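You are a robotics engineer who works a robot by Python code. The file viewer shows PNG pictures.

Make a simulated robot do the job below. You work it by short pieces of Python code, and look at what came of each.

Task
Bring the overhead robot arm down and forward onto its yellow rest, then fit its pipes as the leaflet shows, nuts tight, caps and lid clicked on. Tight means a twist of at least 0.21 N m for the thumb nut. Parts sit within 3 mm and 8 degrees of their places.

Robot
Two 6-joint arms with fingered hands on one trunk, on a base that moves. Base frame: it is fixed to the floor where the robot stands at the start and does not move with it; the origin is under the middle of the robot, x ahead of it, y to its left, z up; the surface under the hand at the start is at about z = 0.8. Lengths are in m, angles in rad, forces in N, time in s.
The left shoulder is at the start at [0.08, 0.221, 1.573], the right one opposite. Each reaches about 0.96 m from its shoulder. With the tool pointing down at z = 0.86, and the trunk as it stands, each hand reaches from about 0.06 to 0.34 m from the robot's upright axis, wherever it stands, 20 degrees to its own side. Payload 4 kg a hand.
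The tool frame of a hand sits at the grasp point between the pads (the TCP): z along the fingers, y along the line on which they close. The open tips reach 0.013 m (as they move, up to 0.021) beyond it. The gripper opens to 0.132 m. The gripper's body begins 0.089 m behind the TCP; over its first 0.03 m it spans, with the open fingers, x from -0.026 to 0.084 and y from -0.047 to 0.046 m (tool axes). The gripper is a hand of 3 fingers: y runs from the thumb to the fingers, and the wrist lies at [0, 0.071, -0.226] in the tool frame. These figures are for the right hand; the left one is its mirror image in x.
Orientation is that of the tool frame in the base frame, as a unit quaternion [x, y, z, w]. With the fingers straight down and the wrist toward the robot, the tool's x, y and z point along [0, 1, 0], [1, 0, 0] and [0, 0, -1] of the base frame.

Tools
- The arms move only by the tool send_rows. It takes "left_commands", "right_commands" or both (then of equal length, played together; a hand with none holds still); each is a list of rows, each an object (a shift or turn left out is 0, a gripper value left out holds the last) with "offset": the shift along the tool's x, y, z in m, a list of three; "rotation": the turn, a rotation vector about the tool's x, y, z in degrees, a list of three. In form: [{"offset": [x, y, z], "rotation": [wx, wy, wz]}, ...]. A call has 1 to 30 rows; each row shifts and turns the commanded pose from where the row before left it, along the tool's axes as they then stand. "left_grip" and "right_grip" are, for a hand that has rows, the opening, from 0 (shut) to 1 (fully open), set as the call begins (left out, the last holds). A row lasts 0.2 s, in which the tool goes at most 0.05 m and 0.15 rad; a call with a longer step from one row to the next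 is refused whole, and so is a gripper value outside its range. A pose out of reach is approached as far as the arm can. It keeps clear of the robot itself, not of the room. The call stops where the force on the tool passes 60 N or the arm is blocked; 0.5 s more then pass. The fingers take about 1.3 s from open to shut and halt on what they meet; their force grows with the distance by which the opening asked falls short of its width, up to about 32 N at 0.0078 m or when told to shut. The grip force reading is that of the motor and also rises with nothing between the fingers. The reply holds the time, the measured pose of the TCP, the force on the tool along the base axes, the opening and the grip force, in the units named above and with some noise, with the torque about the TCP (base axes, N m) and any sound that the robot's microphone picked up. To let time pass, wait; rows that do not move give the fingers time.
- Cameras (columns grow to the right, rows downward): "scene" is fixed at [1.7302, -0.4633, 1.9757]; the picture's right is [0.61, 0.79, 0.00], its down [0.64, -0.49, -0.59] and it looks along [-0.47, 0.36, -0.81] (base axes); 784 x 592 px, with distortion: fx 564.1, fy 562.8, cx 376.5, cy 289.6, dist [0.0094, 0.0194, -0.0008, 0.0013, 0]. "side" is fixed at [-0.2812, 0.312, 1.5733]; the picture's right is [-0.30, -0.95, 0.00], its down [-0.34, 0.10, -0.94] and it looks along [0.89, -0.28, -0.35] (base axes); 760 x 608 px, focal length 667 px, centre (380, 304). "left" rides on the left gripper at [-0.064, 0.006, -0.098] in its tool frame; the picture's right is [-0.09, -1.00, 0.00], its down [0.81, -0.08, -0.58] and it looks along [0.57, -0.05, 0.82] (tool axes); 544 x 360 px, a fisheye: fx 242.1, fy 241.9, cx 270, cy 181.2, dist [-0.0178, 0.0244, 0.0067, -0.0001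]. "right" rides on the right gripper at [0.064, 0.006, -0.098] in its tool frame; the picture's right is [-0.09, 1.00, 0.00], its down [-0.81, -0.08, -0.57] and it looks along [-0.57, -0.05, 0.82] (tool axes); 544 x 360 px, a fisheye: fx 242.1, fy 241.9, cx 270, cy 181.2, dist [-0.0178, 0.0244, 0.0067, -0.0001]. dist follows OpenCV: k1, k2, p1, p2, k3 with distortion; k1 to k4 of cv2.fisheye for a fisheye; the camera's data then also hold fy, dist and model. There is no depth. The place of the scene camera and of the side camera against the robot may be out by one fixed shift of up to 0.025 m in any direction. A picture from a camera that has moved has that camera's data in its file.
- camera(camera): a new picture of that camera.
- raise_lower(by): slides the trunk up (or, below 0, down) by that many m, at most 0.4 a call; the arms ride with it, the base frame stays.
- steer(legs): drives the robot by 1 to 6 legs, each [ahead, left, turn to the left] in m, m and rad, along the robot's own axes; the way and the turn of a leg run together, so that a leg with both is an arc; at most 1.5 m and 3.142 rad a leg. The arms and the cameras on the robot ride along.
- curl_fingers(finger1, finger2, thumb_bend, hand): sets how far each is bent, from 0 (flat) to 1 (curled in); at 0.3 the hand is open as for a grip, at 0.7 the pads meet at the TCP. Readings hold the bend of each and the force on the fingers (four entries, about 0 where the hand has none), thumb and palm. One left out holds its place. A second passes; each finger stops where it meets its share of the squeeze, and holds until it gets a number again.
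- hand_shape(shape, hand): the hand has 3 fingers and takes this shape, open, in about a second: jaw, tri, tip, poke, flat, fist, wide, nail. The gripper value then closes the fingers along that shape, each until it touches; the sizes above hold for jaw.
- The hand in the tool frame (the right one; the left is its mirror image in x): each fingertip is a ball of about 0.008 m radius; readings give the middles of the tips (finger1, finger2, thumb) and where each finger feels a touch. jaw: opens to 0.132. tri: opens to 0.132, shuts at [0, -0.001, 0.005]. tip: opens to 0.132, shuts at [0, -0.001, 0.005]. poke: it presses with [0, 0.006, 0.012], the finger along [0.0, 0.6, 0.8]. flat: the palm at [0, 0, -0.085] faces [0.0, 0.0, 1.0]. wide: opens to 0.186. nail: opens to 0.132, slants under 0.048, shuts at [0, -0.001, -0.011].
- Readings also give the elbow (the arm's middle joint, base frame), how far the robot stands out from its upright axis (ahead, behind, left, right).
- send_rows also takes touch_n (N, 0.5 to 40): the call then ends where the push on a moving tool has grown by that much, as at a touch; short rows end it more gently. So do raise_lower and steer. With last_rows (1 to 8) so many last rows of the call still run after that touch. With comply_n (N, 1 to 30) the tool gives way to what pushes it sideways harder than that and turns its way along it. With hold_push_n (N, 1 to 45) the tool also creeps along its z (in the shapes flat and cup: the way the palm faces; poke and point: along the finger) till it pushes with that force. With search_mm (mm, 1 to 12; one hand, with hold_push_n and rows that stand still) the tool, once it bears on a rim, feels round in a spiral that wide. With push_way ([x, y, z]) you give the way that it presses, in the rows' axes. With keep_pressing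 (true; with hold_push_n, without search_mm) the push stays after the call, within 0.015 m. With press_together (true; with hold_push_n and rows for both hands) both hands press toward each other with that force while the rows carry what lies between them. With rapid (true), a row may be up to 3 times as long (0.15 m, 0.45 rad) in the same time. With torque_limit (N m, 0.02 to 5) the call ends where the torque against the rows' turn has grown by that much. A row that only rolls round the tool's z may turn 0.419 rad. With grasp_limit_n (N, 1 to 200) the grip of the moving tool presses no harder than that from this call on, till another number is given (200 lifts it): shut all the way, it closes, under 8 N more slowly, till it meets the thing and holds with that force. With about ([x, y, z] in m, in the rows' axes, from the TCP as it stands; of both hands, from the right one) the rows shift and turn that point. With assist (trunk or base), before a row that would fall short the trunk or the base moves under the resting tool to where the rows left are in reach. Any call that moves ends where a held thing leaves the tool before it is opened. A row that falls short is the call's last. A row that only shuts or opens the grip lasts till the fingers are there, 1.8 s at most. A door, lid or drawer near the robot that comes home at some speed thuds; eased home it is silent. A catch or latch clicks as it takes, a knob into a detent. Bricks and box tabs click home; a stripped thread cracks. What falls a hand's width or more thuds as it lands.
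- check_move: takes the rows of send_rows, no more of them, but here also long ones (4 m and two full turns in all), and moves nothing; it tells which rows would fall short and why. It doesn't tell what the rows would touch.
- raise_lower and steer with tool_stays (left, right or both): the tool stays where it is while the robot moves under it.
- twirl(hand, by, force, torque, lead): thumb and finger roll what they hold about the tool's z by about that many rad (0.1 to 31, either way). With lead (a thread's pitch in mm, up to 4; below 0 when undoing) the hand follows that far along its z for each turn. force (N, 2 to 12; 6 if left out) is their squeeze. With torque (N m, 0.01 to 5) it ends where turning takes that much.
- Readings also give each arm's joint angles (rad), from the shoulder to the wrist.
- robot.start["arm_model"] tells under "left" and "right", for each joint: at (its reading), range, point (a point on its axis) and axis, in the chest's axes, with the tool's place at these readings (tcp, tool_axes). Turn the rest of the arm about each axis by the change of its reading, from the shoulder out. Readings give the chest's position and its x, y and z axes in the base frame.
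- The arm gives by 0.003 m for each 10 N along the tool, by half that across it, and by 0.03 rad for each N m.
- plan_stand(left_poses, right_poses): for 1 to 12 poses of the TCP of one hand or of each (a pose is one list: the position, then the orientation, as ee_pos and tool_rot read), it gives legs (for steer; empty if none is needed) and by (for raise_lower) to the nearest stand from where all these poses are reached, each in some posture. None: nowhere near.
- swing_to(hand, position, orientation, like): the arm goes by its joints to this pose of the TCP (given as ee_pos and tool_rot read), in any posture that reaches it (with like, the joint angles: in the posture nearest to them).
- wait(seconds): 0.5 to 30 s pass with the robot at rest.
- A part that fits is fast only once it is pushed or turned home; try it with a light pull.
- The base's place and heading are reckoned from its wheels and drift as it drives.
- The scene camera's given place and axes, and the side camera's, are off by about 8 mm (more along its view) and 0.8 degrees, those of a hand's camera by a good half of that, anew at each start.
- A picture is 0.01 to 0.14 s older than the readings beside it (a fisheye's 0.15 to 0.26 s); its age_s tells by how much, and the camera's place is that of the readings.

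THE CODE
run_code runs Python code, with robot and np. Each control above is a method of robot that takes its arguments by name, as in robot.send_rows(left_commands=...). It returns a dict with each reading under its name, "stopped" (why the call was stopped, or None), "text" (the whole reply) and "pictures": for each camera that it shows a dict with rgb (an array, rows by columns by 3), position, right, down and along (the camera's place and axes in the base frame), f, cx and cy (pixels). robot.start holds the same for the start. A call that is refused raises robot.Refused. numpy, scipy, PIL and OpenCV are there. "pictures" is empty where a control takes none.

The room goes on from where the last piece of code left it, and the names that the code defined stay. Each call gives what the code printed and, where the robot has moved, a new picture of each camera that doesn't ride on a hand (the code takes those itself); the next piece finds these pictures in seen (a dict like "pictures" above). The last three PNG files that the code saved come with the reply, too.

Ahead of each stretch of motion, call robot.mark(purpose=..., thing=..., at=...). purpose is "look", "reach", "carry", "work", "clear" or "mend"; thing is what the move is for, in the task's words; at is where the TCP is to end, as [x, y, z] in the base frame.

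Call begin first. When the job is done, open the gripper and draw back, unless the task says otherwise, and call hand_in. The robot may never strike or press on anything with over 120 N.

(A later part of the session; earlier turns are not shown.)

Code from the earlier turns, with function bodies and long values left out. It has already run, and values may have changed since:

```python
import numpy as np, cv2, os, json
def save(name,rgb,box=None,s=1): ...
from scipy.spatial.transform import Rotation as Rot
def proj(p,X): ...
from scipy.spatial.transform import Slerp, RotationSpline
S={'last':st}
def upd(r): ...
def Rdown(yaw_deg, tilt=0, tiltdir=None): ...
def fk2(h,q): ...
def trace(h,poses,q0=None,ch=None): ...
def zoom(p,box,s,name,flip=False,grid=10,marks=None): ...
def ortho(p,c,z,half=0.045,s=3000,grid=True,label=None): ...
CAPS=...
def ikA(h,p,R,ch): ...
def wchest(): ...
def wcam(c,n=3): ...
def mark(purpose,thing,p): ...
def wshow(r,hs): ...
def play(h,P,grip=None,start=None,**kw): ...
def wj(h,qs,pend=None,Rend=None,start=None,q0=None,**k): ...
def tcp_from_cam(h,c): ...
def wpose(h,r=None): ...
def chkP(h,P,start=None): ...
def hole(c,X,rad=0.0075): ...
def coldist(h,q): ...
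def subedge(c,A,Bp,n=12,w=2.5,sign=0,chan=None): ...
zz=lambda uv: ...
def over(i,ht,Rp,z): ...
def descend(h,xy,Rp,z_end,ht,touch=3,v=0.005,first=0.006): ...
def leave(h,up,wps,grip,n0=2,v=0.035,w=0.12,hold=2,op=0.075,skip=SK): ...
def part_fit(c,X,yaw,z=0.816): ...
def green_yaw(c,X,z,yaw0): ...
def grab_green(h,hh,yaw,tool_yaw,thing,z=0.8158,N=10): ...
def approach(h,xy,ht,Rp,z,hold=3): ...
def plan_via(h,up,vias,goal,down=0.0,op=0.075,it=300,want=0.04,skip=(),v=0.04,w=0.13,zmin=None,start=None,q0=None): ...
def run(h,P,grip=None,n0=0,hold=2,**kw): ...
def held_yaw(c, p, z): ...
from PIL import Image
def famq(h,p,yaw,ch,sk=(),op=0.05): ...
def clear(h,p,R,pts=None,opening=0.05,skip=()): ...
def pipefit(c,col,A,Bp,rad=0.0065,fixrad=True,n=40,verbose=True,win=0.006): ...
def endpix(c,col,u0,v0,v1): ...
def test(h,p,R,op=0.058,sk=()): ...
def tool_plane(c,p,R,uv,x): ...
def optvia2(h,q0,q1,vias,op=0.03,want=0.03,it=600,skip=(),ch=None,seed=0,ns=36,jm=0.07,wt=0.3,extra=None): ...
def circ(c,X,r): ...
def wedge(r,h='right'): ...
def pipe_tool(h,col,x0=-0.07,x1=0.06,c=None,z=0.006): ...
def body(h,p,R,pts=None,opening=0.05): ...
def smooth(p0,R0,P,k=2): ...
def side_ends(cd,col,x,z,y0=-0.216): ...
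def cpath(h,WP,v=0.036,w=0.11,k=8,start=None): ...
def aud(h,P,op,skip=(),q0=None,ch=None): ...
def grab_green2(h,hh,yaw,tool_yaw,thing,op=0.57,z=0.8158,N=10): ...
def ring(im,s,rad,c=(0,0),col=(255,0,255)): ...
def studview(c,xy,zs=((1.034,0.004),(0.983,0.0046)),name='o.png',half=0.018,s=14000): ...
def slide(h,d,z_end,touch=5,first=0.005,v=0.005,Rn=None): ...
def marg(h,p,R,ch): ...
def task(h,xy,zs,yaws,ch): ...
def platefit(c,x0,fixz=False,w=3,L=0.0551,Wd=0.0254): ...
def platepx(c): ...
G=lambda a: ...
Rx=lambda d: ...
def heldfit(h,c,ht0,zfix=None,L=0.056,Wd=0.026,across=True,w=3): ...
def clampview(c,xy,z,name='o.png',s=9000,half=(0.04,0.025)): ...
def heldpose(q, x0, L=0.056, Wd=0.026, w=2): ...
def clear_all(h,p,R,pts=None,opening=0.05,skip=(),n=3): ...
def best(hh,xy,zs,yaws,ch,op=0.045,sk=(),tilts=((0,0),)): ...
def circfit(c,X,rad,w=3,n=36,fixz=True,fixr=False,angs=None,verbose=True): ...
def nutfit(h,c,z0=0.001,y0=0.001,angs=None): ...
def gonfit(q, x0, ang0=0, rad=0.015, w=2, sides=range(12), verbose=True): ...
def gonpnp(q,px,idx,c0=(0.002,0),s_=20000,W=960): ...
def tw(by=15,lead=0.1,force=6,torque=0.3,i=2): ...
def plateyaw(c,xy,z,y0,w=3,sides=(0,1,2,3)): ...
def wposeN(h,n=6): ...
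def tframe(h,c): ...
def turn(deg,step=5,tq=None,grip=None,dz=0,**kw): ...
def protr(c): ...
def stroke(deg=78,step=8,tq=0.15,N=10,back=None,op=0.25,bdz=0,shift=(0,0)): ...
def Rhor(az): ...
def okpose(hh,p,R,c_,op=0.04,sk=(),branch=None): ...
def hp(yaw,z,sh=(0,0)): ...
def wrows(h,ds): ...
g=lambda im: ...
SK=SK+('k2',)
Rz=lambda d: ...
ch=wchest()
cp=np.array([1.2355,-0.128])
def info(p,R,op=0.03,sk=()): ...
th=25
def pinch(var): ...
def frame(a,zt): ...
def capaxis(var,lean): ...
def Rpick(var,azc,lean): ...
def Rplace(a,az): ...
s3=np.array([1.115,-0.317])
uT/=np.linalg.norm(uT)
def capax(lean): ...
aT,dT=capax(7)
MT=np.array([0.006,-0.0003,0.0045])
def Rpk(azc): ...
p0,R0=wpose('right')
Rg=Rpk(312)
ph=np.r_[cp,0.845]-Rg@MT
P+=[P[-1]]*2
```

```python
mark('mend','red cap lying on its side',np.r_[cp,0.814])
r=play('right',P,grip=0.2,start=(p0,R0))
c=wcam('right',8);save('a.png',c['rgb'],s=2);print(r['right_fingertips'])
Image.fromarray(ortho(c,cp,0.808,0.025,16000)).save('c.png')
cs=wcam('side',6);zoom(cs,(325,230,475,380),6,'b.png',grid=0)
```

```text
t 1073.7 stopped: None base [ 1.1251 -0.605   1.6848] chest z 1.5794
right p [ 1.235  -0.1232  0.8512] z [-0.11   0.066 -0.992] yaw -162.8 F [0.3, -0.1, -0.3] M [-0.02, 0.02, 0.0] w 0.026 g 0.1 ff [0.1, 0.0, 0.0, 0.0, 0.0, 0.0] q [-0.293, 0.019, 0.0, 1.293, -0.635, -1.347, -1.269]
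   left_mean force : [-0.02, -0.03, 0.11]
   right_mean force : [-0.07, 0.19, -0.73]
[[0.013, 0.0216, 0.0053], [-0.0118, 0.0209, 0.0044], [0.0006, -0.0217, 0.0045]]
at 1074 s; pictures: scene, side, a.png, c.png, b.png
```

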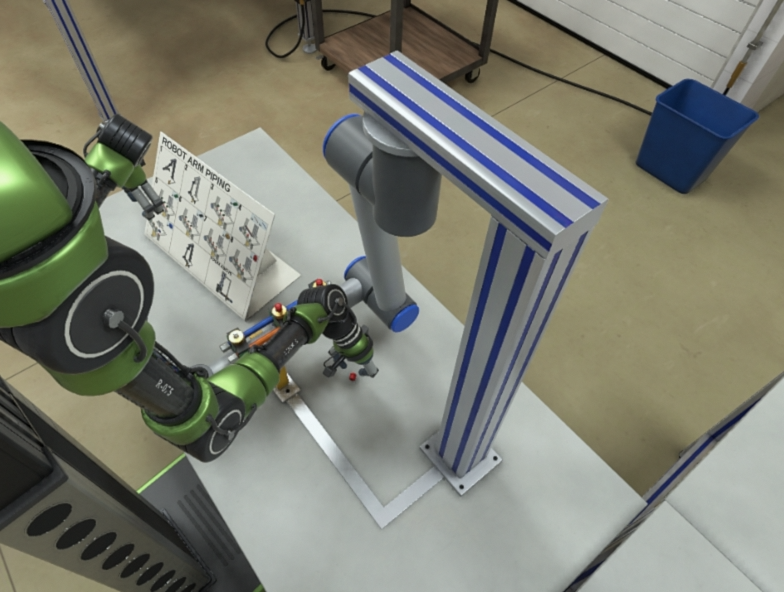

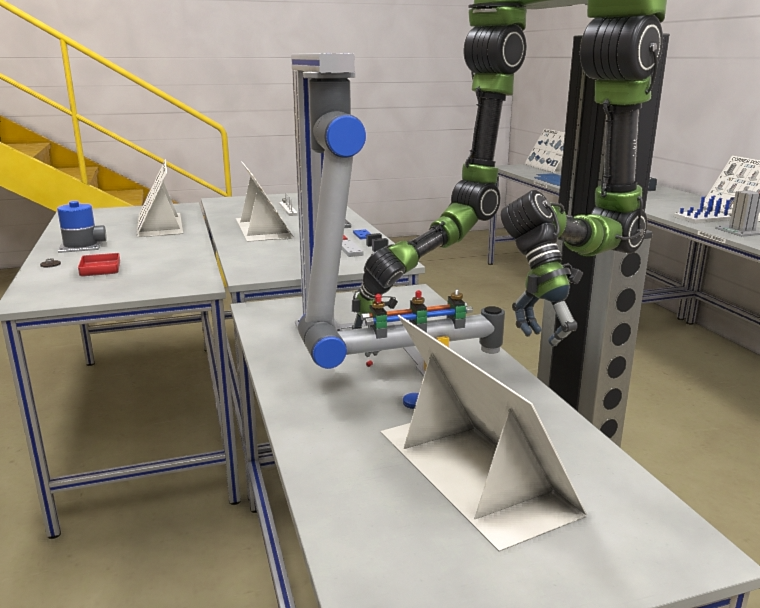

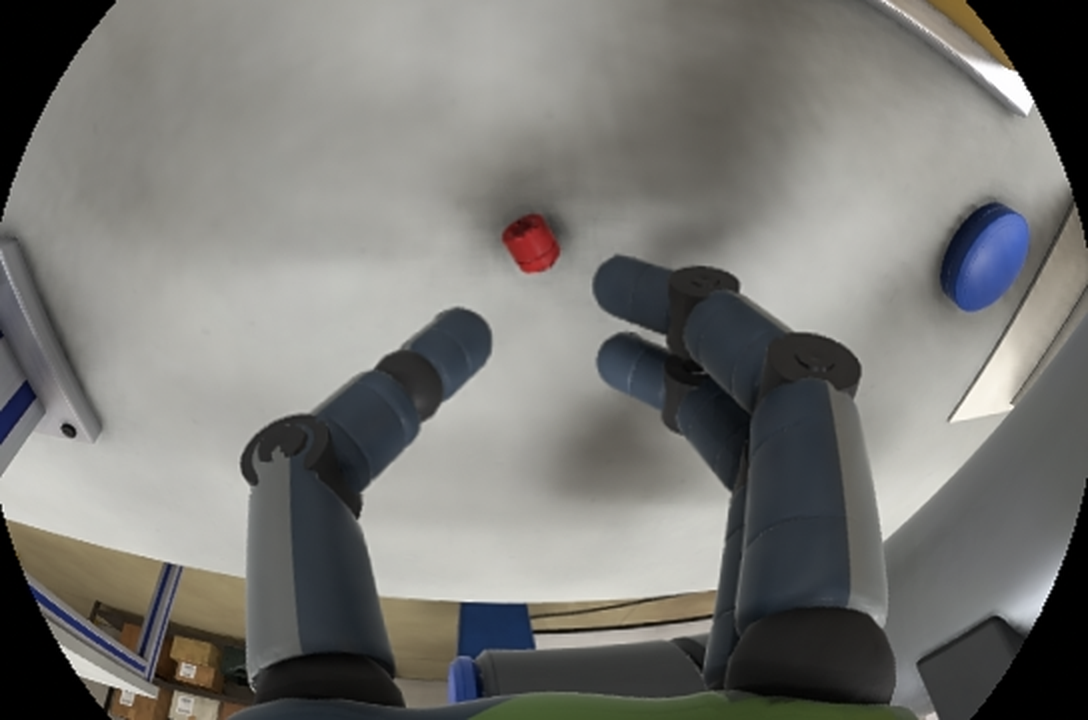

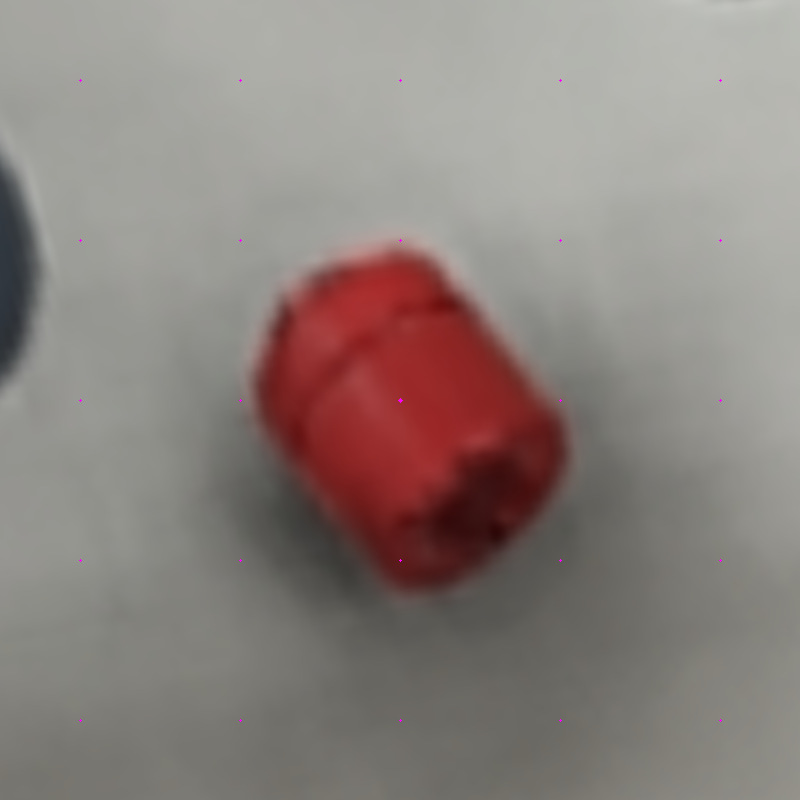

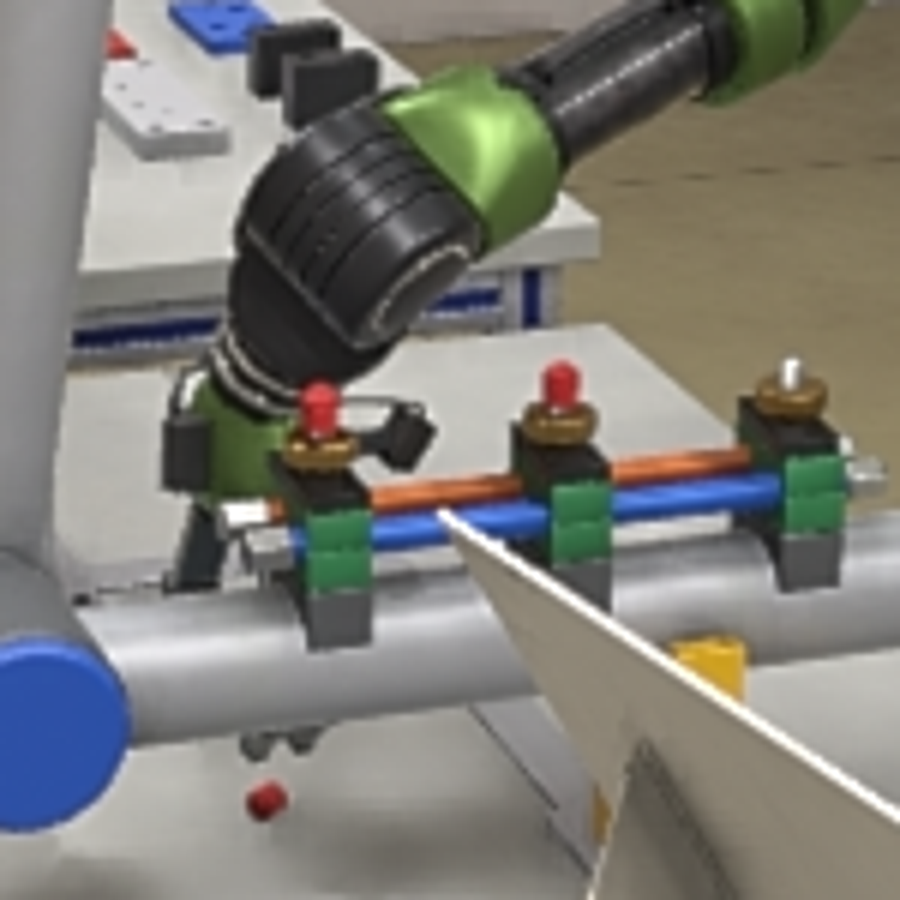

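```python
cq=cp+[-0.0002,-0.0007];Rg=Rpk(310)
p0,R0=tcp_from_cam('right',c)
P=[(np.r_[cq,z]-Rg@MT,Rg) for z in (0.838,0.828,0.821,0.816,0.8135,0.8125)];P+=[P[-1]]*2
aud('right',P,0.025)
r=play('right',P,grip=0.17,start=(p0,R0),touch_n=3)
def capmodel(m,a):
    a=a/np.linalg.norm(a);e1=np.cross(a,[0.3,0.2,0.9]);e1/=np.linalg.norm(e1);e2=np.cross(a,e1);X=[]
    for d,rd in ((0,0.0073),(0,0.0045),(0.0100,0.0074),(0.0175,0.0038)):
        X+=[m-a*d+rd*(e1*np.cos(t)+e2*np.sin(t)) for t in np.linspace(0,2*np.pi,28,endpoint=False)]
    return np.array(X)
def capshow(c,m,a,name,hw=38,s=12,extra=None):
    u=proj(c,m-a*0.008);X=capmodel(m,a)
    if extra is not None: X=np.r_[X,extra]
    cc=dict(c);cc['rgb']=g(c['rgb'])
    return zoom(cc,(u[0]-hw,u[1]-hw,u[0]+hw,u[1]+hw),s,name,grid=0,marks=proj(c,X))
c=wcam('right',8);p,R=tcp_from_cam('right',c);print(p+R@MT,r['right_fingertips'])
print([(p+R@np.array(t)).round(4) for t in r['right_fingertips']])
im=ortho(c,(p+R@MT)[:2],0.808,0.03,13000)
for t in r['right_fingertips']: im=ring(im,13000,0.008,(R@(np.array(t)-MT))[:2],(0,255,0))
Image.fromarray(im).save('c.png')
```

```text
right 8 clear [36, 32, 28, 27, 25, 24, 24, 24] (0.024, 'wrist-p1') ikerr 0.0001 jm 0.67 col 0.211 dq 0.05 qend [-0.29  0.09  0.    1.1  -0.65 -1.27 -1.17]
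t 1075.9 stopped: None base [ 1.1251 -0.605   1.6848] chest z 1.5794
right p [ 1.2335 -0.1235  0.8193] z [-0.102  0.074 -0.992] yaw -164.4 F [-0.6, 1.4, 0.6] M [0.01, -0.02, 0.0] w 0.023 g 0.0 ff [0.0, 0.0, 0.1, 0.1, 0.0, 0.0] q [-0.302, 0.065, 0.0, 1.136, -0.658, -1.278, -1.166]
   left_mean force : [-0.15, 0.06, -0.13]
   right_mean force : [0.08, -0.07, 0.0]
[ 1.2349 -0.1289  0.8143] [[0.0123, 0.0186, 0.0046], [-0.0116, 0.0182, 0.0056], [0.0001, -0.0208, 0.0039]]
[array([ 1.2184, -0.14  ,  0.815 ]), array([ 1.2125, -0.1168,  0.8164]), array([ 1.2531, -0.1177,  0.8138])]
at 1076 s; pictures: scene, side, c.png
```

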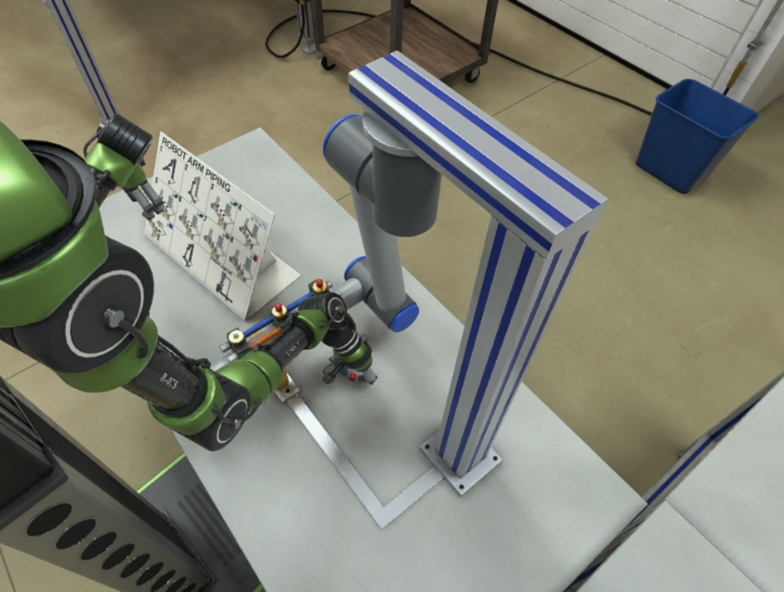

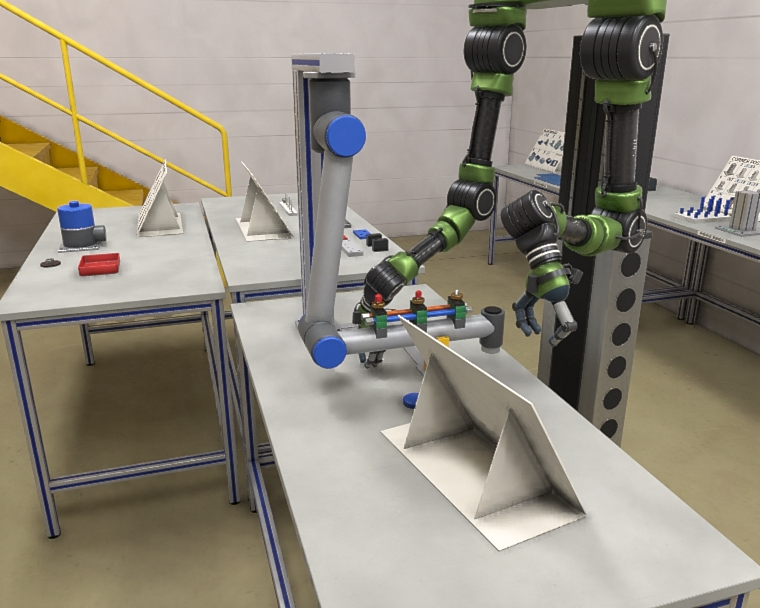

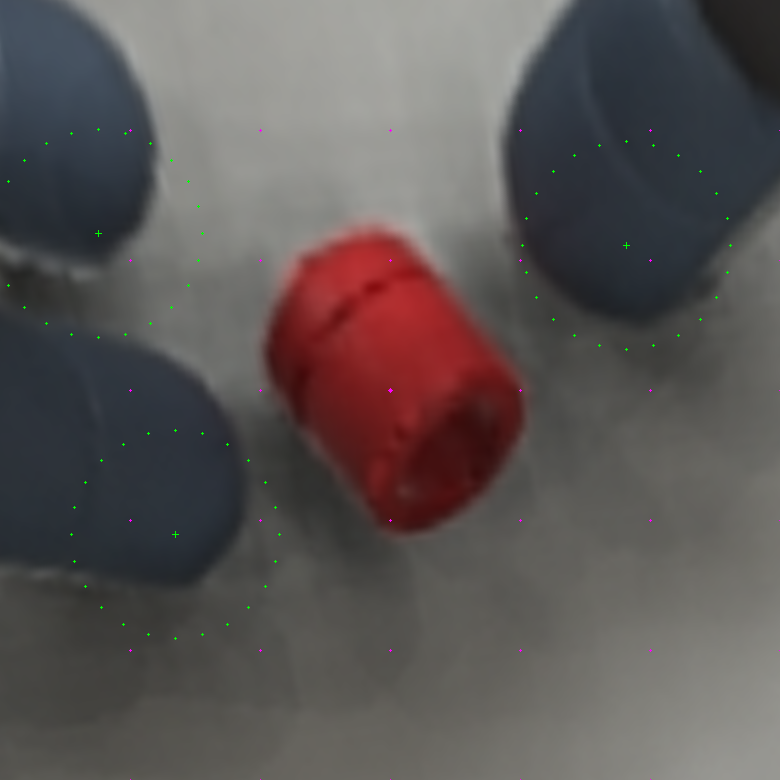

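```python
r=upd(robot.send_rows(right_commands=wrows('right',[(0,0,-0.001)]*8),touch_n=6));wshow(r,['right'])
c=wcam('right',8);p,R=tcp_from_cam('right',c);print(p+R@MT,r['right_fingertips'])
print([(p+R@np.array(t)).round(4) for t in r['right_fingertips']])
im=ortho(c,(p+R@MT)[:2],(p+R@MT)[2]-0.0028,0.03,13000)
for t in r['right_fingertips']: im=ring(im,13000,0.008,(R@(np.array(t)-MT))[:2],(0,255,0))
Image.fromarray(im).save('c.png')
```

```text
t 1077.7 stopped: stopped in row 6 (right hand): the force on the tool changed by as much as was asked; the commanded pose now lies on the row's line, as far along as the tool got base [ 1.1251 -0.605   1.6848] chest z 1.5793
right p [ 1.2339 -0.1252  0.8156] z [-0.1    0.075 -0.992] yaw -164.5 F [0.0, 0.6, 2.5] M [-0.01, -0.04, 0.02] w 0.0217 g 0.1 ff [0.0, 0.0, 0.1, 0.1, 2.6, 0.0] q [-0.302, 0.07, 0.0, 1.122, -0.661, -1.274, -1.159]
   right_touch : [None, None, [0.0051, -0.021, 0.0144]]
   stopped in row 6 (right hand) : the force on the tool changed by as much as was asked; the commanded pose now lies on the row's line, as far along as the tool got
[ 1.2353 -0.1305  0.8105] [[0.0123, 0.0186, 0.0046], [-0.0116, 0.0182, 0.0056], [0.0001, -0.0208, 0.0039]]
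[array([ 1.2187, -0.1416,  0.8112]), array([ 1.2128, -0.1185,  0.8126]), array([ 1.2535, -0.1194,  0.8101])]
at 1078 s; pictures: scene, side, c.png
```

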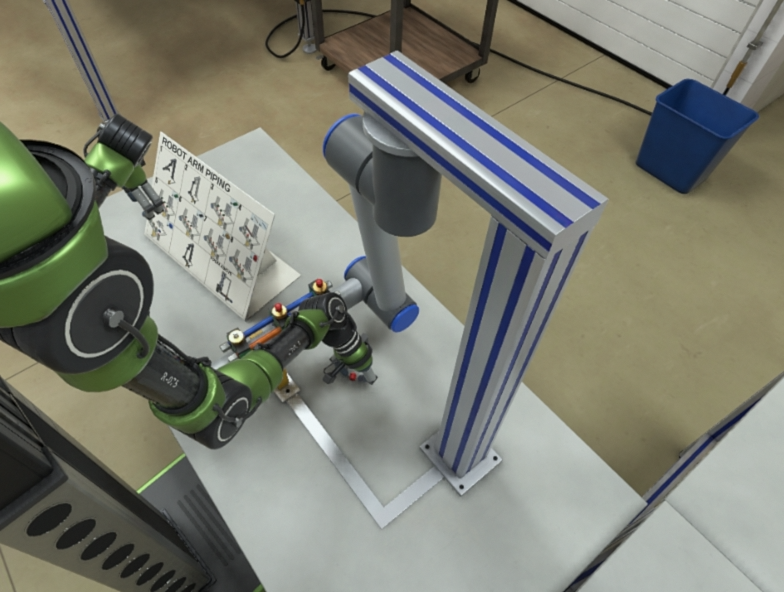

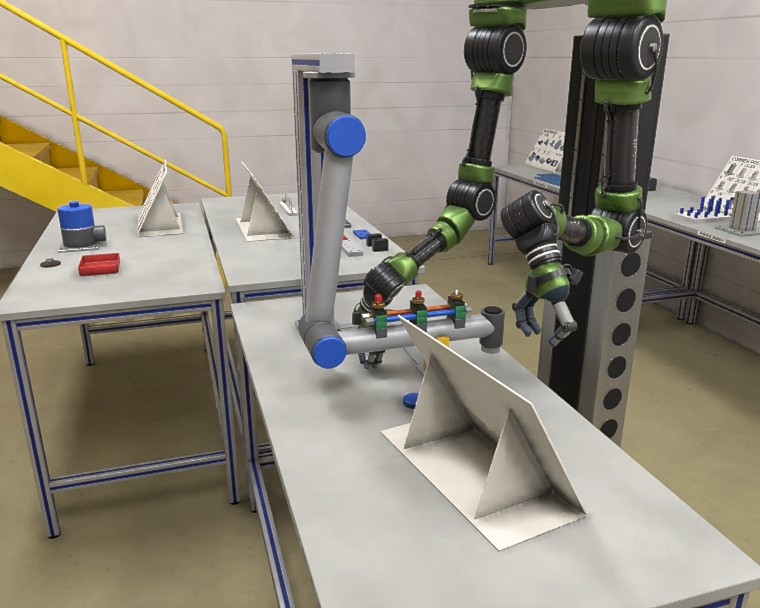

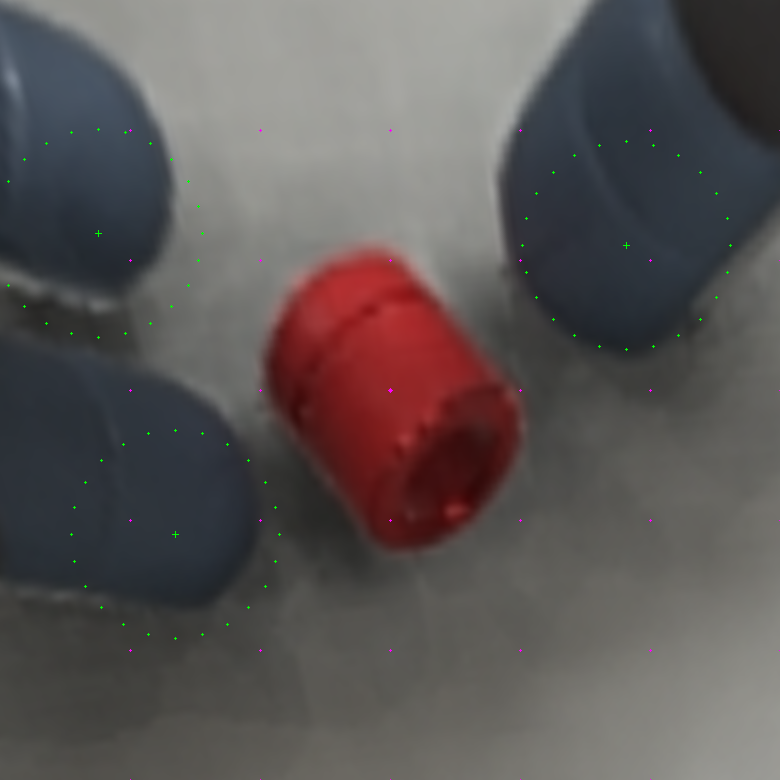

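```python
r=upd(robot.send_rows(right_commands=wrows('right',[(-0.0007,-0.0006,-0.0013),(0,0,0)])));wshow(r,['right'])
r=upd(robot.send_rows(right_commands=[{}]*5,right_grip=0,grasp_limit_n=10));wshow(r,['right'])
c=wcam('right',8);p,R=tcp_from_cam('right',c);print(p+R@MT,r['right_fingertips'])
print([(p+R@np.array(t)).round(4) for t in r['right_fingertips']])
im=ortho(c,(p+R@MT)[:2],(p+R@MT)[2]-0.0025,0.03,13000)
for t in r['right_fingertips']: im=ring(im,13000,0.008,(R@(np.array(t)-MT))[:2],(0,255,0))
Image.fromarray(im).save('c.png')
```

```text
t 1078.7 stopped: None base [ 1.1251 -0.605   1.6848] chest z 1.5794
right p [ 1.2335 -0.1245  0.8164] z [-0.099  0.072 -0.993] yaw -164.3 F [1.8, 1.7, 5.8] M [0.01, -0.14, 0.04] w 0.022 g 0.0 ff [0.1, 0.0, 0.1, 0.1, 5.7, 0.1] q [-0.304, 0.073, 0.0, 1.119, -0.661, -1.274, -1.161]
   right_touch : [None, None, [0.005, -0.0221, 0.0155]]
t 1080.4 stopped: None base [ 1.1251 -0.605   1.6848] chest z 1.5794
right p [ 1.2327 -0.1254  0.8156] z [-0.105  0.071 -0.992] yaw -164.3 F [0.4, 0.2, 2.3] M [-0.03, -0.01, 0.0] w 0.0067 g 10.5 ff [8.3, 0.0, 0.1, 0.0, 8.3, 0.1] q [-0.302, 0.072, 0.0, 1.117, -0.656, -1.271, -1.161]
   left_mean force : [0.17, -0.14, -0.13]
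   right_mean force : [0.96, 0.28, 3.67]
   right_touch : [[0.0103, 0.0077, 0.0072], None, [0.0021, -0.005, 0.0039]]
[ 1.2341 -0.1307  0.8106] [[0.0127, 0.0111, 0.0059], [-0.0111, 0.0006, 0.0026], [0.0001, -0.0108, 0.0031]]
[array([ 1.2248, -0.1401,  0.8095]), array([ 1.229 , -0.1147,  0.8142]), array([ 1.2428, -0.1223,  0.8117])]
at 1080 s; pictures: scene, side, c.png
```

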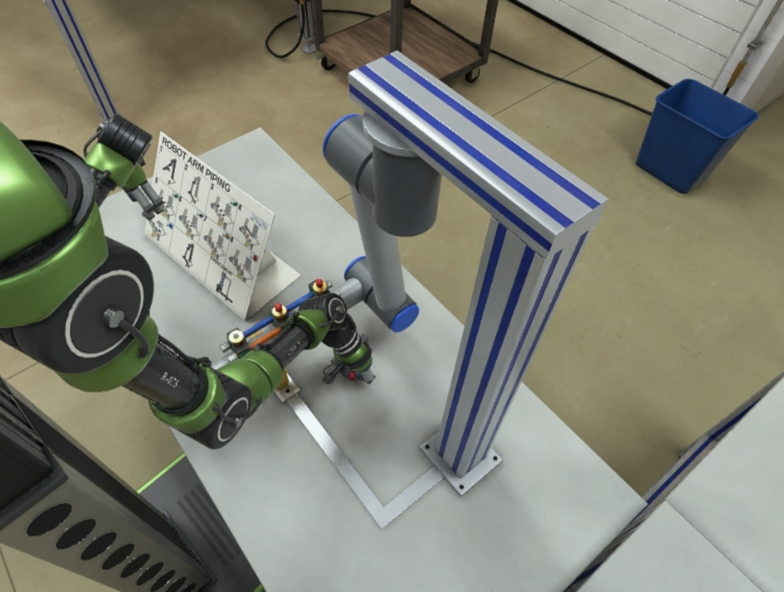

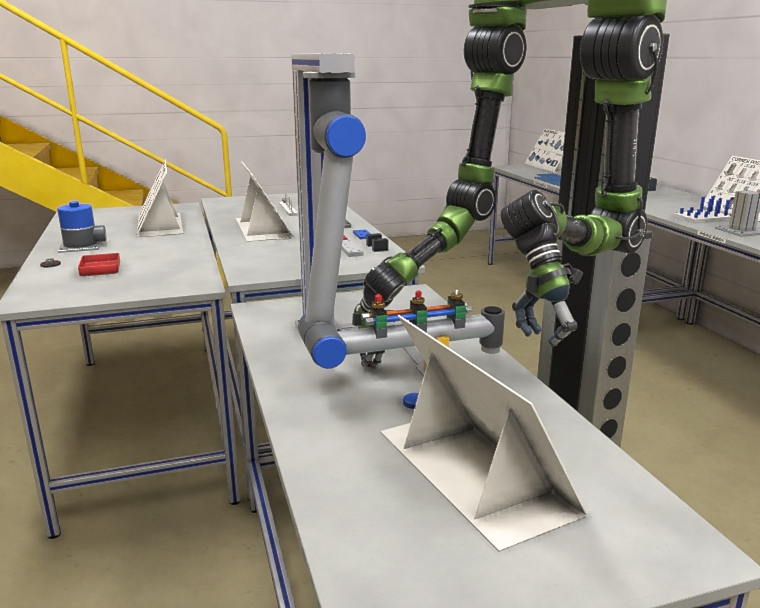

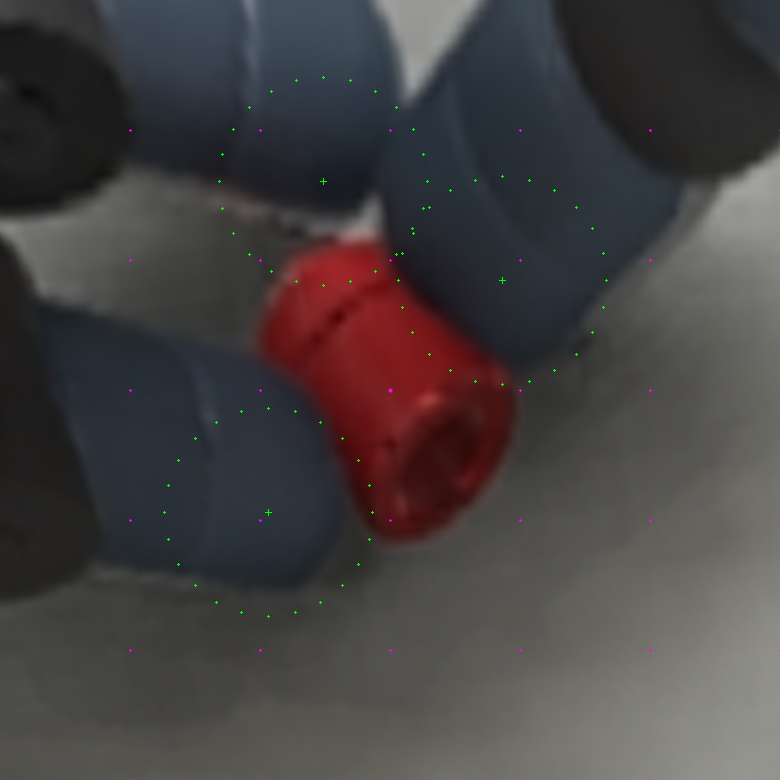

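```python
mark('carry','red cap',(1.12,-0.32,1.05))
r=upd(robot.send_rows(right_commands=wrows('right',[(0,0,0.0015),(0,0,0.002),(0,0,0.003),(0,0,0.005),(0.001,-0.001,0.008),(0.001,-0.001,0.008)])));wshow(r,['right'])
c=wcam('right',8);q=tframe('right',c);print(r['right_fingertips'])
mT=MT+aT*0.0072+dT*0.0028
capshow(q,mT,aT,'c.png')
```

```text
t 1082.2 stopped: None base [ 1.1251 -0.605   1.6848] chest z 1.5794
right p [ 1.234  -0.1276  0.8414] z [-0.105  0.071 -0.992] yaw -164.4 F [-0.3, 0.5, -0.4] M [0.0, -0.01, 0.0] w 0.0058 g 10.1 ff [6.0, 0.1, 0.0, 0.0, 6.1, 0.1] q [-0.3, 0.024, 0.0, 1.258, -0.641, -1.346, -1.222]
   right_touch : [[0.009, 0.0078, 0.0066], None, [0.0034, -0.005, 0.0055]]
[[0.0127, 0.0111, 0.0059], [-0.0111, 0.0006, 0.0026], [0.0001, -0.0108, 0.0031]]
at 1082 s; pictures: scene, side, c.png
```

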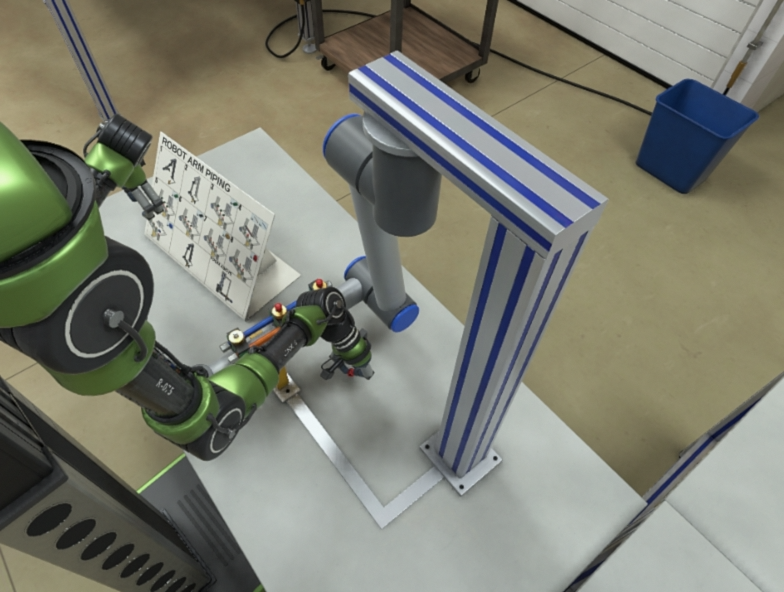

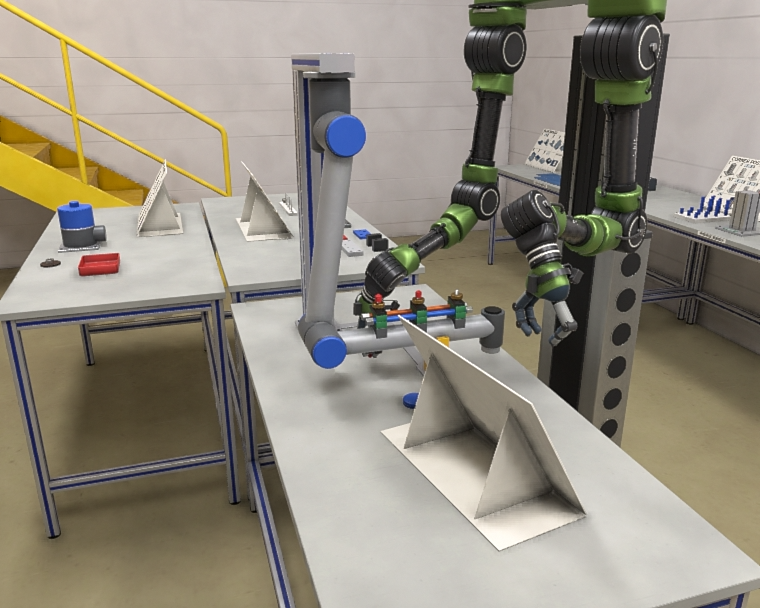

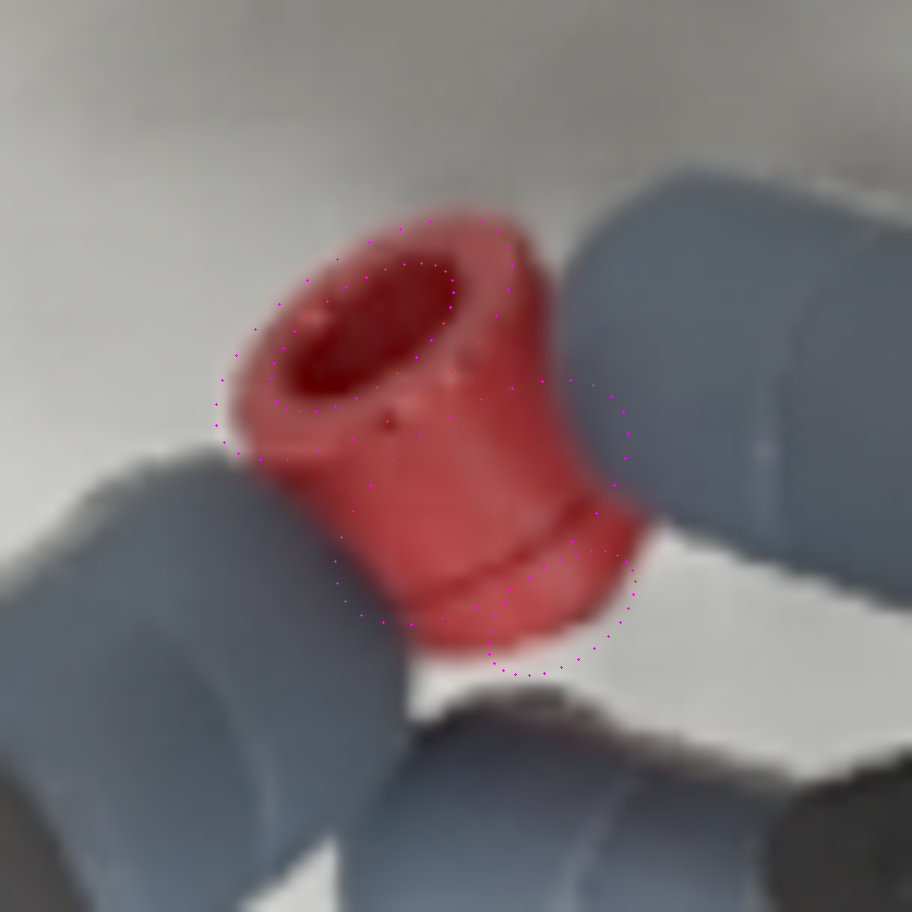

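```python
mT=MT+aT*0.0076+dT*0.0028+uT*0.0002
for az in (140,144,147,150):
    R=Rplace(aT,az);p=np.r_[s3,1.0245]-R@mT
    print(az,[(o[0],float(o[1]),float(o[2]),clear_all('right',p,R,None,0.008,('s3','n3','p3','u3'),4)) for o in info(p,R,0.012,('s3','n3','p3','u3')) if o[0][5]<0 and o[0][0]<0])
```

```text
140 [([-1.61, -0.63, 0.0, 1.63, -1.46, -1.41, 0.96], 0.25, 0.314, [('cam-wr', 0.012), ('cam-fore', 0.022), ('fing-c3', 0.032), ('fing-orange', 0.033)])]
144 [([-1.49, -0.66, 0.0, 1.64, -1.57, -1.25, 0.98], 0.37, 0.312, [('cam-wr', 0.018), ('cam-fore', 0.028), ('fing-c3', 0.032), ('fing-orange', 0.033)])]
147 [([-1.35, -0.68, 0.0, 1.65, -1.69, -1.09, 1.0], 0.48, 0.303, [('cam-wr', 0.023), ('cam-fore', 0.032), ('fing-c3', 0.032), ('fing-orange', 0.033)])]
150 [([-1.16, -0.69, 0.0, 1.65, -1.87, -0.89, 1.07], 0.46, 0.284, [('cam-wr', 0.028), ('fing-c3', 0.032), ('fing-orange', 0.033), ('fing-blue', 0.033)])]
at 1082 s; pictures: none, as the robot has not moved
```

```python
p0,R0=wpose('right');Rp=Rplace(aT,147);ph=np.r_[s3,1.0345+0.013]-Rp@mT
sl=Slerp([0,1],Rot.from_matrix([R0,Rp]));Rm=lambda t:sl(t).as_matrix()
print(np.degrees(Rot.from_matrix(R0.T@Rp).magnitude()))
bk=-Rp[:,2]
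P=cpath('right',[(p0+[0.004,-0.012,0.06],Rm(0.05)),((1.235,-0.22,1.0),Rm(0.4)),((1.185,-0.31,1.06),Rm(0.85)),(ph+bk*0.012+[0,0,0.006],Rp),(ph,Rp)],v=0.03,w=0.10,k=8)
P+=[P[-1]]*2
aud('right',P,0.008);print(len(P),chkP('right',P,(p0,R0)))
for t in trace('right',P)[::2]: print(t[0].round(2))
```

```text
90.97924812377555
right 21 clear [45, 46, 51, 57, 61, 64, 66, 66, 68, 71, 74, 66, 60, 54, 47, 38, 27, 17, 15, 15, 15] (0.015, 'fing-s3') ikerr 0.0012 jm 0.26 col 0.062 dq 1.04 qend [-1.38 -0.71  0.    1.74  1.5   1.11 -2.21]
CHECK: right hand would fall short: row 15, 16 (row 15: joint 6 at its end (1 is at the shoulder); short by 0.005 m and 0.035 rad; another posture of the arm reaches the last pose; with assist the robot looks for a place from which the rows are in reach)
right fingertips at the last pose, as now bent (base frame): [[1.103, -0.328, 1.055], [1.118, -0.315, 1.072], [1.119, -0.308, 1.056]]
21 False
[-0.27 -0.01  0.    1.34 -0.63 -1.36 -1.26]
[-0.25 -0.16  0.    1.65 -0.57 -1.38 -1.34]
[-0.2  -0.34  0.    1.9  -0.48 -1.26 -1.34]
[-0.15 -0.52  0.    2.06 -0.39 -1.05 -1.34]
[-0.05 -0.67  0.    2.13 -0.25 -0.78 -1.4 ]
[ 0.07 -0.8   0.    2.14  0.03 -0.5  -1.62]
[ 0.19 -0.88  0.    2.09  0.75 -0.32 -2.29]
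[ 0.2  -0.9   0.    1.99  1.69 -0.32 -3.  ]
[ 1.5  -0.9   0.    1.82  1.28 -1.53 -3.  ]
[ 1.71 -0.89  0.    1.71  1.19 -1.71 -3.  ]
[ 1.71 -0.89  0.    1.71  1.19 -1.71 -3.  ]
at 1082 s; pictures: scene, side
```

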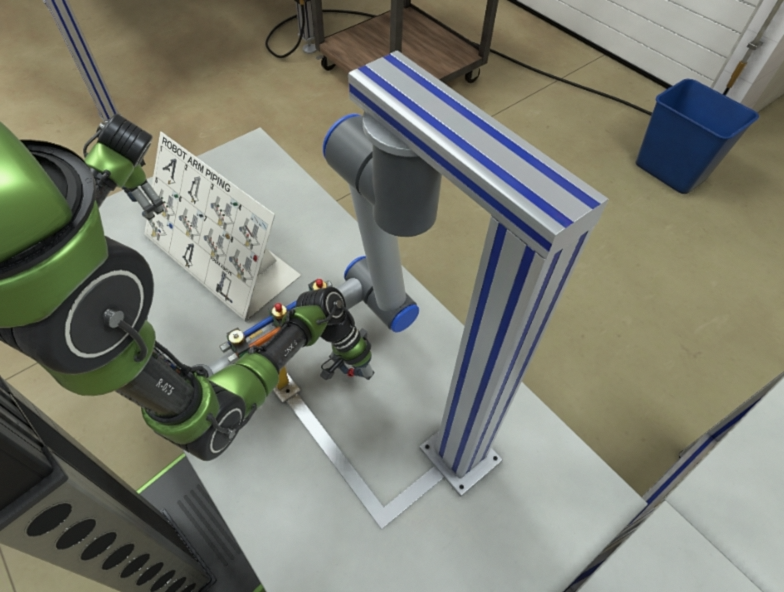

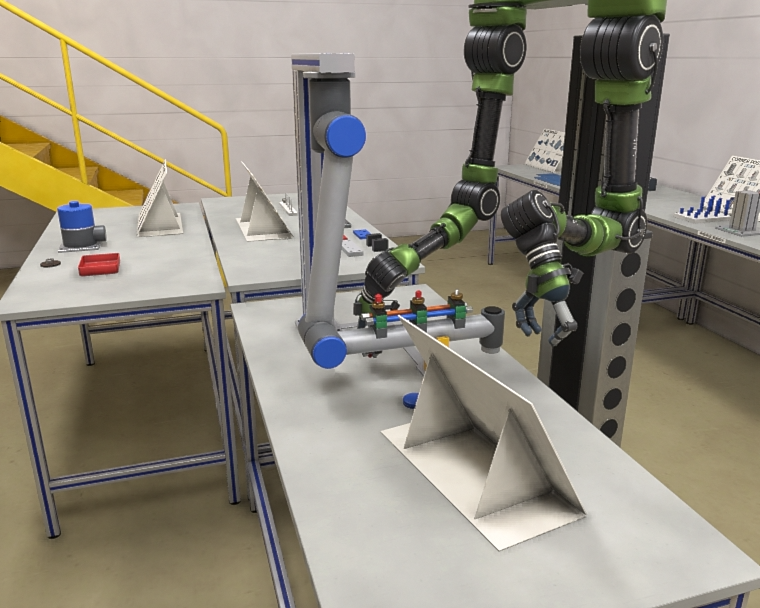

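```python
ch=wchest()
def qfor(p,R,qref):
    s=ikA('right',np.array(p,float),R,ch);return min(s,key=lambda t:np.abs(t[0]-qref).sum())[0]
qe=qfor(ph,Rp,np.array([-1.35,-.68,0,1.65,-1.69,-1.09,1.0]));print(qe.round(2))
qpre=qfor(ph+[0.003,0.012,0.022],Rplace(aT,145),qe);print(qpre.round(2))
q0=np.array(S['last']['right_joint angles'])
q1=qfor(p0+[0.012,-0.01,0.08],R0,q0);print(q1.round(2))
def fkw(q):
    p,R,_,_=fk2('right',q);return ch[1]@p+ch[0],ch[1]@R
for t in np.linspace(0,1,9):
    qq=q1+(qpre-q1)*t;p,R=fkw(qq);print(round(t,2),p.round(3),R[:,2].round(2),clear('right',p,R,fk2('right',qq)[2]@ch[1].T+ch[0],0.008))
```

```text
[-1.36 -0.71  0.    1.74 -1.66 -1.09  0.94]
[-1.26 -0.74  0.    1.82 -1.66 -1.03  0.88]
[-0.27 -0.06  0.    1.59 -0.62 -1.53 -1.39]
0.0 [ 1.246 -0.137  0.922] [-0.1   0.07 -0.99] (0.049, 'fing-c1')
0.12 [ 1.234 -0.143  0.917] [-0.06  0.28 -0.96] (0.043, 'fing-c1')
0.25 [ 1.221 -0.149  0.923] [-0.07  0.48 -0.87] (0.027, 'fing-c2')
0.38 [ 1.205 -0.157  0.939] [-0.13  0.66 -0.74] (0.012, 'fing-c2')
0.5 [ 1.186 -0.172  0.962] [-0.25  0.78 -0.58] (-0.001, 'fing-p2')
0.62 [ 1.165 -0.194  0.991] [-0.4   0.83 -0.39] (0.001, 'fing-c2')
0.75 [ 1.146 -0.225  1.022] [-0.56  0.8  -0.21] (-0.002, 'fing-n2')
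0.88 [ 1.133 -0.264  1.053] [-0.71  0.71 -0.03] (0.016, 'fing-s3')
1.0 [ 1.128 -0.306  1.083] [-0.81  0.57  0.12] (0.033, 'fing-s3')
at 1082 s; pictures: none, as the robot has not moved
```

```python
best=None
for dx,dy,dz in [(0.04,0,0.06),(0.05,0.0,0.04),(0.03,0.0,0.09),(0.05,-0.02,0.06),(0.03,0.02,0.09)]:
    qq=q1+(qpre-q1)*0.52;p,R=fkw(qq);qm=qfor(p+[dx,dy,dz],R,qq)
    P=wj('right',[q1,qm,qpre,qe],ph,Rp,start=(p0,R0),v=0.032,w=0.10)
    print((dx,dy,dz),qm.round(2));aud('right',P,0.008)
qq=q1+(qpre-q1)*0.52;p,R=fkw(qq);qm=qfor(p+[0.03,0,0.09],R,qq)
P=wj('right',[q1,qm,qpre,qe],ph,Rp,start=(p0,R0),v=0.032,w=0.10);P+=[P[-1]]*2
print(len(P),chkP('right',P,(p0,R0)))
for (p,R),t in list(zip(P,trace('right',P)))[::2]: print(p.round(3),t[0].round(2))
```

```text
(0.04, 0, 0.06) [-0.64 -0.54  0.    1.97 -1.13 -1.19 -0.41]
right 25 clear [42, 45, 46, 54, 60, 63, 62, 60, 58, 57, 56, 55, 55, 56, 52, 50, 44, 41, 43, 50, 52, 44, 35, 22, 15] (0.015, 'fing-s3') ikerr 0.0 jm 0.42 col 0.138 dq 0.13 qend [-1.39 -0.71  0.    1.74 -1.64 -1.11  0.93]
(0.05, 0.0, 0.04) [-0.59 -0.54  0.    1.91 -1.15 -1.13 -0.36]
right 25 clear [42, 45, 46, 56, 62, 66, 66, 65, 64, 62, 59, 56, 54, 55, 51, 46, 43, 41, 41, 47, 48, 38, 33, 22, 15] (0.015, 'fing-s3') ikerr 0.0 jm 0.42 col 0.136 dq 0.14 qend [-1.39 -0.71  0.    1.74 -1.64 -1.11  0.93]
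(0.03, 0.0, 0.09) [-0.68 -0.53  0.    2.06 -1.1  -1.27 -0.47]
right 25 clear [43, 47, 47, 52, 57, 60, 58, 57, 57, 60, 63, 63, 61, 62, 60, 56, 54, 54, 56, 54, 51, 48, 37, 22, 15] (0.015, 'fing-s3') ikerr 0.0 jm 0.42 col 0.14 dq 0.14 qend [-1.39 -0.71  0.    1.74 -1.64 -1.11  0.93]
(0.05, -0.02, 0.06) [-0.68 -0.59  0.    2.   -1.14 -1.21 -0.36]
right 25 clear [42, 45, 46, 56, 63, 62, 62, 63, 64, 65, 67, 68, 66, 60, 57, 55, 50, 47, 48, 54, 52, 47, 36, 22, 15] (0.015, 'fing-s3') ikerr 0.0 jm 0.42 col 0.137 dq 0.14 qend [-1.39 -0.71  0.    1.74 -1.64 -1.11  0.93]
(0.03, 0.02, 0.09) [-0.6  -0.5   0.    2.03 -1.09 -1.21 -0.52]
right 25 clear [43, 47, 47, 51, 55, 58, 62, 64, 64, 65, 67, 64, 60, 58, 60, 57, 53, 51, 52, 53, 50, 48, 36, 22, 15] (0.015, 'fing-s3') ikerr 0.0 jm 0.42 col 0.138 dq 0.14 qend [-1.39 -0.71  0.    1.74 -1.64 -1.11  0.93]
27 True
[ 1.237 -0.127  0.857] [-0.27  0.01  0.    1.31 -0.63 -1.38 -1.27]
[ 1.245 -0.133  0.918] [-0.25 -0.06  0.    1.57 -0.62 -1.52 -1.4 ]
[ 1.244 -0.141  0.953] [-0.31 -0.19  0.    1.78 -0.69 -1.48 -1.27]
[ 1.241 -0.148  0.978] [-0.39 -0.3   0.    1.89 -0.79 -1.42 -1.08]
[ 1.234 -0.156  1.007] [-0.49 -0.4   0.    1.98 -0.9  -1.36 -0.87]
[ 1.224 -0.164  1.037] [-0.58 -0.49  0.    2.04 -1.01 -1.3  -0.65]
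[ 1.207 -0.175  1.061] [-0.69 -0.56  0.    2.06 -1.13 -1.25 -0.4 ]
[ 1.191 -0.188  1.081] [-0.79 -0.62  0.    2.05 -1.26 -1.2  -0.14]
[ 1.175 -0.206  1.098] [-0.88 -0.67  0.    2.02 -1.39 -1.15  0.13]
[ 1.158 -0.232  1.107] [-0.99 -0.71  0.    1.98 -1.51 -1.11  0.39]
[ 1.142 -0.265  1.104] [-1.12 -0.73  0.    1.92 -1.6  -1.09  0.63]
[ 1.128 -0.302  1.086] [-1.31 -0.75  0.    1.84 -1.62 -1.11  0.85]
[ 1.123 -0.319  1.06 ] [-1.46 -0.72  0.    1.74 -1.6  -1.19  0.94]
[ 1.123 -0.319  1.06 ] [-1.46 -0.72  0.    1.74 -1.6  -1.19  0.94]
at 1082 s; pictures: scene, side
```

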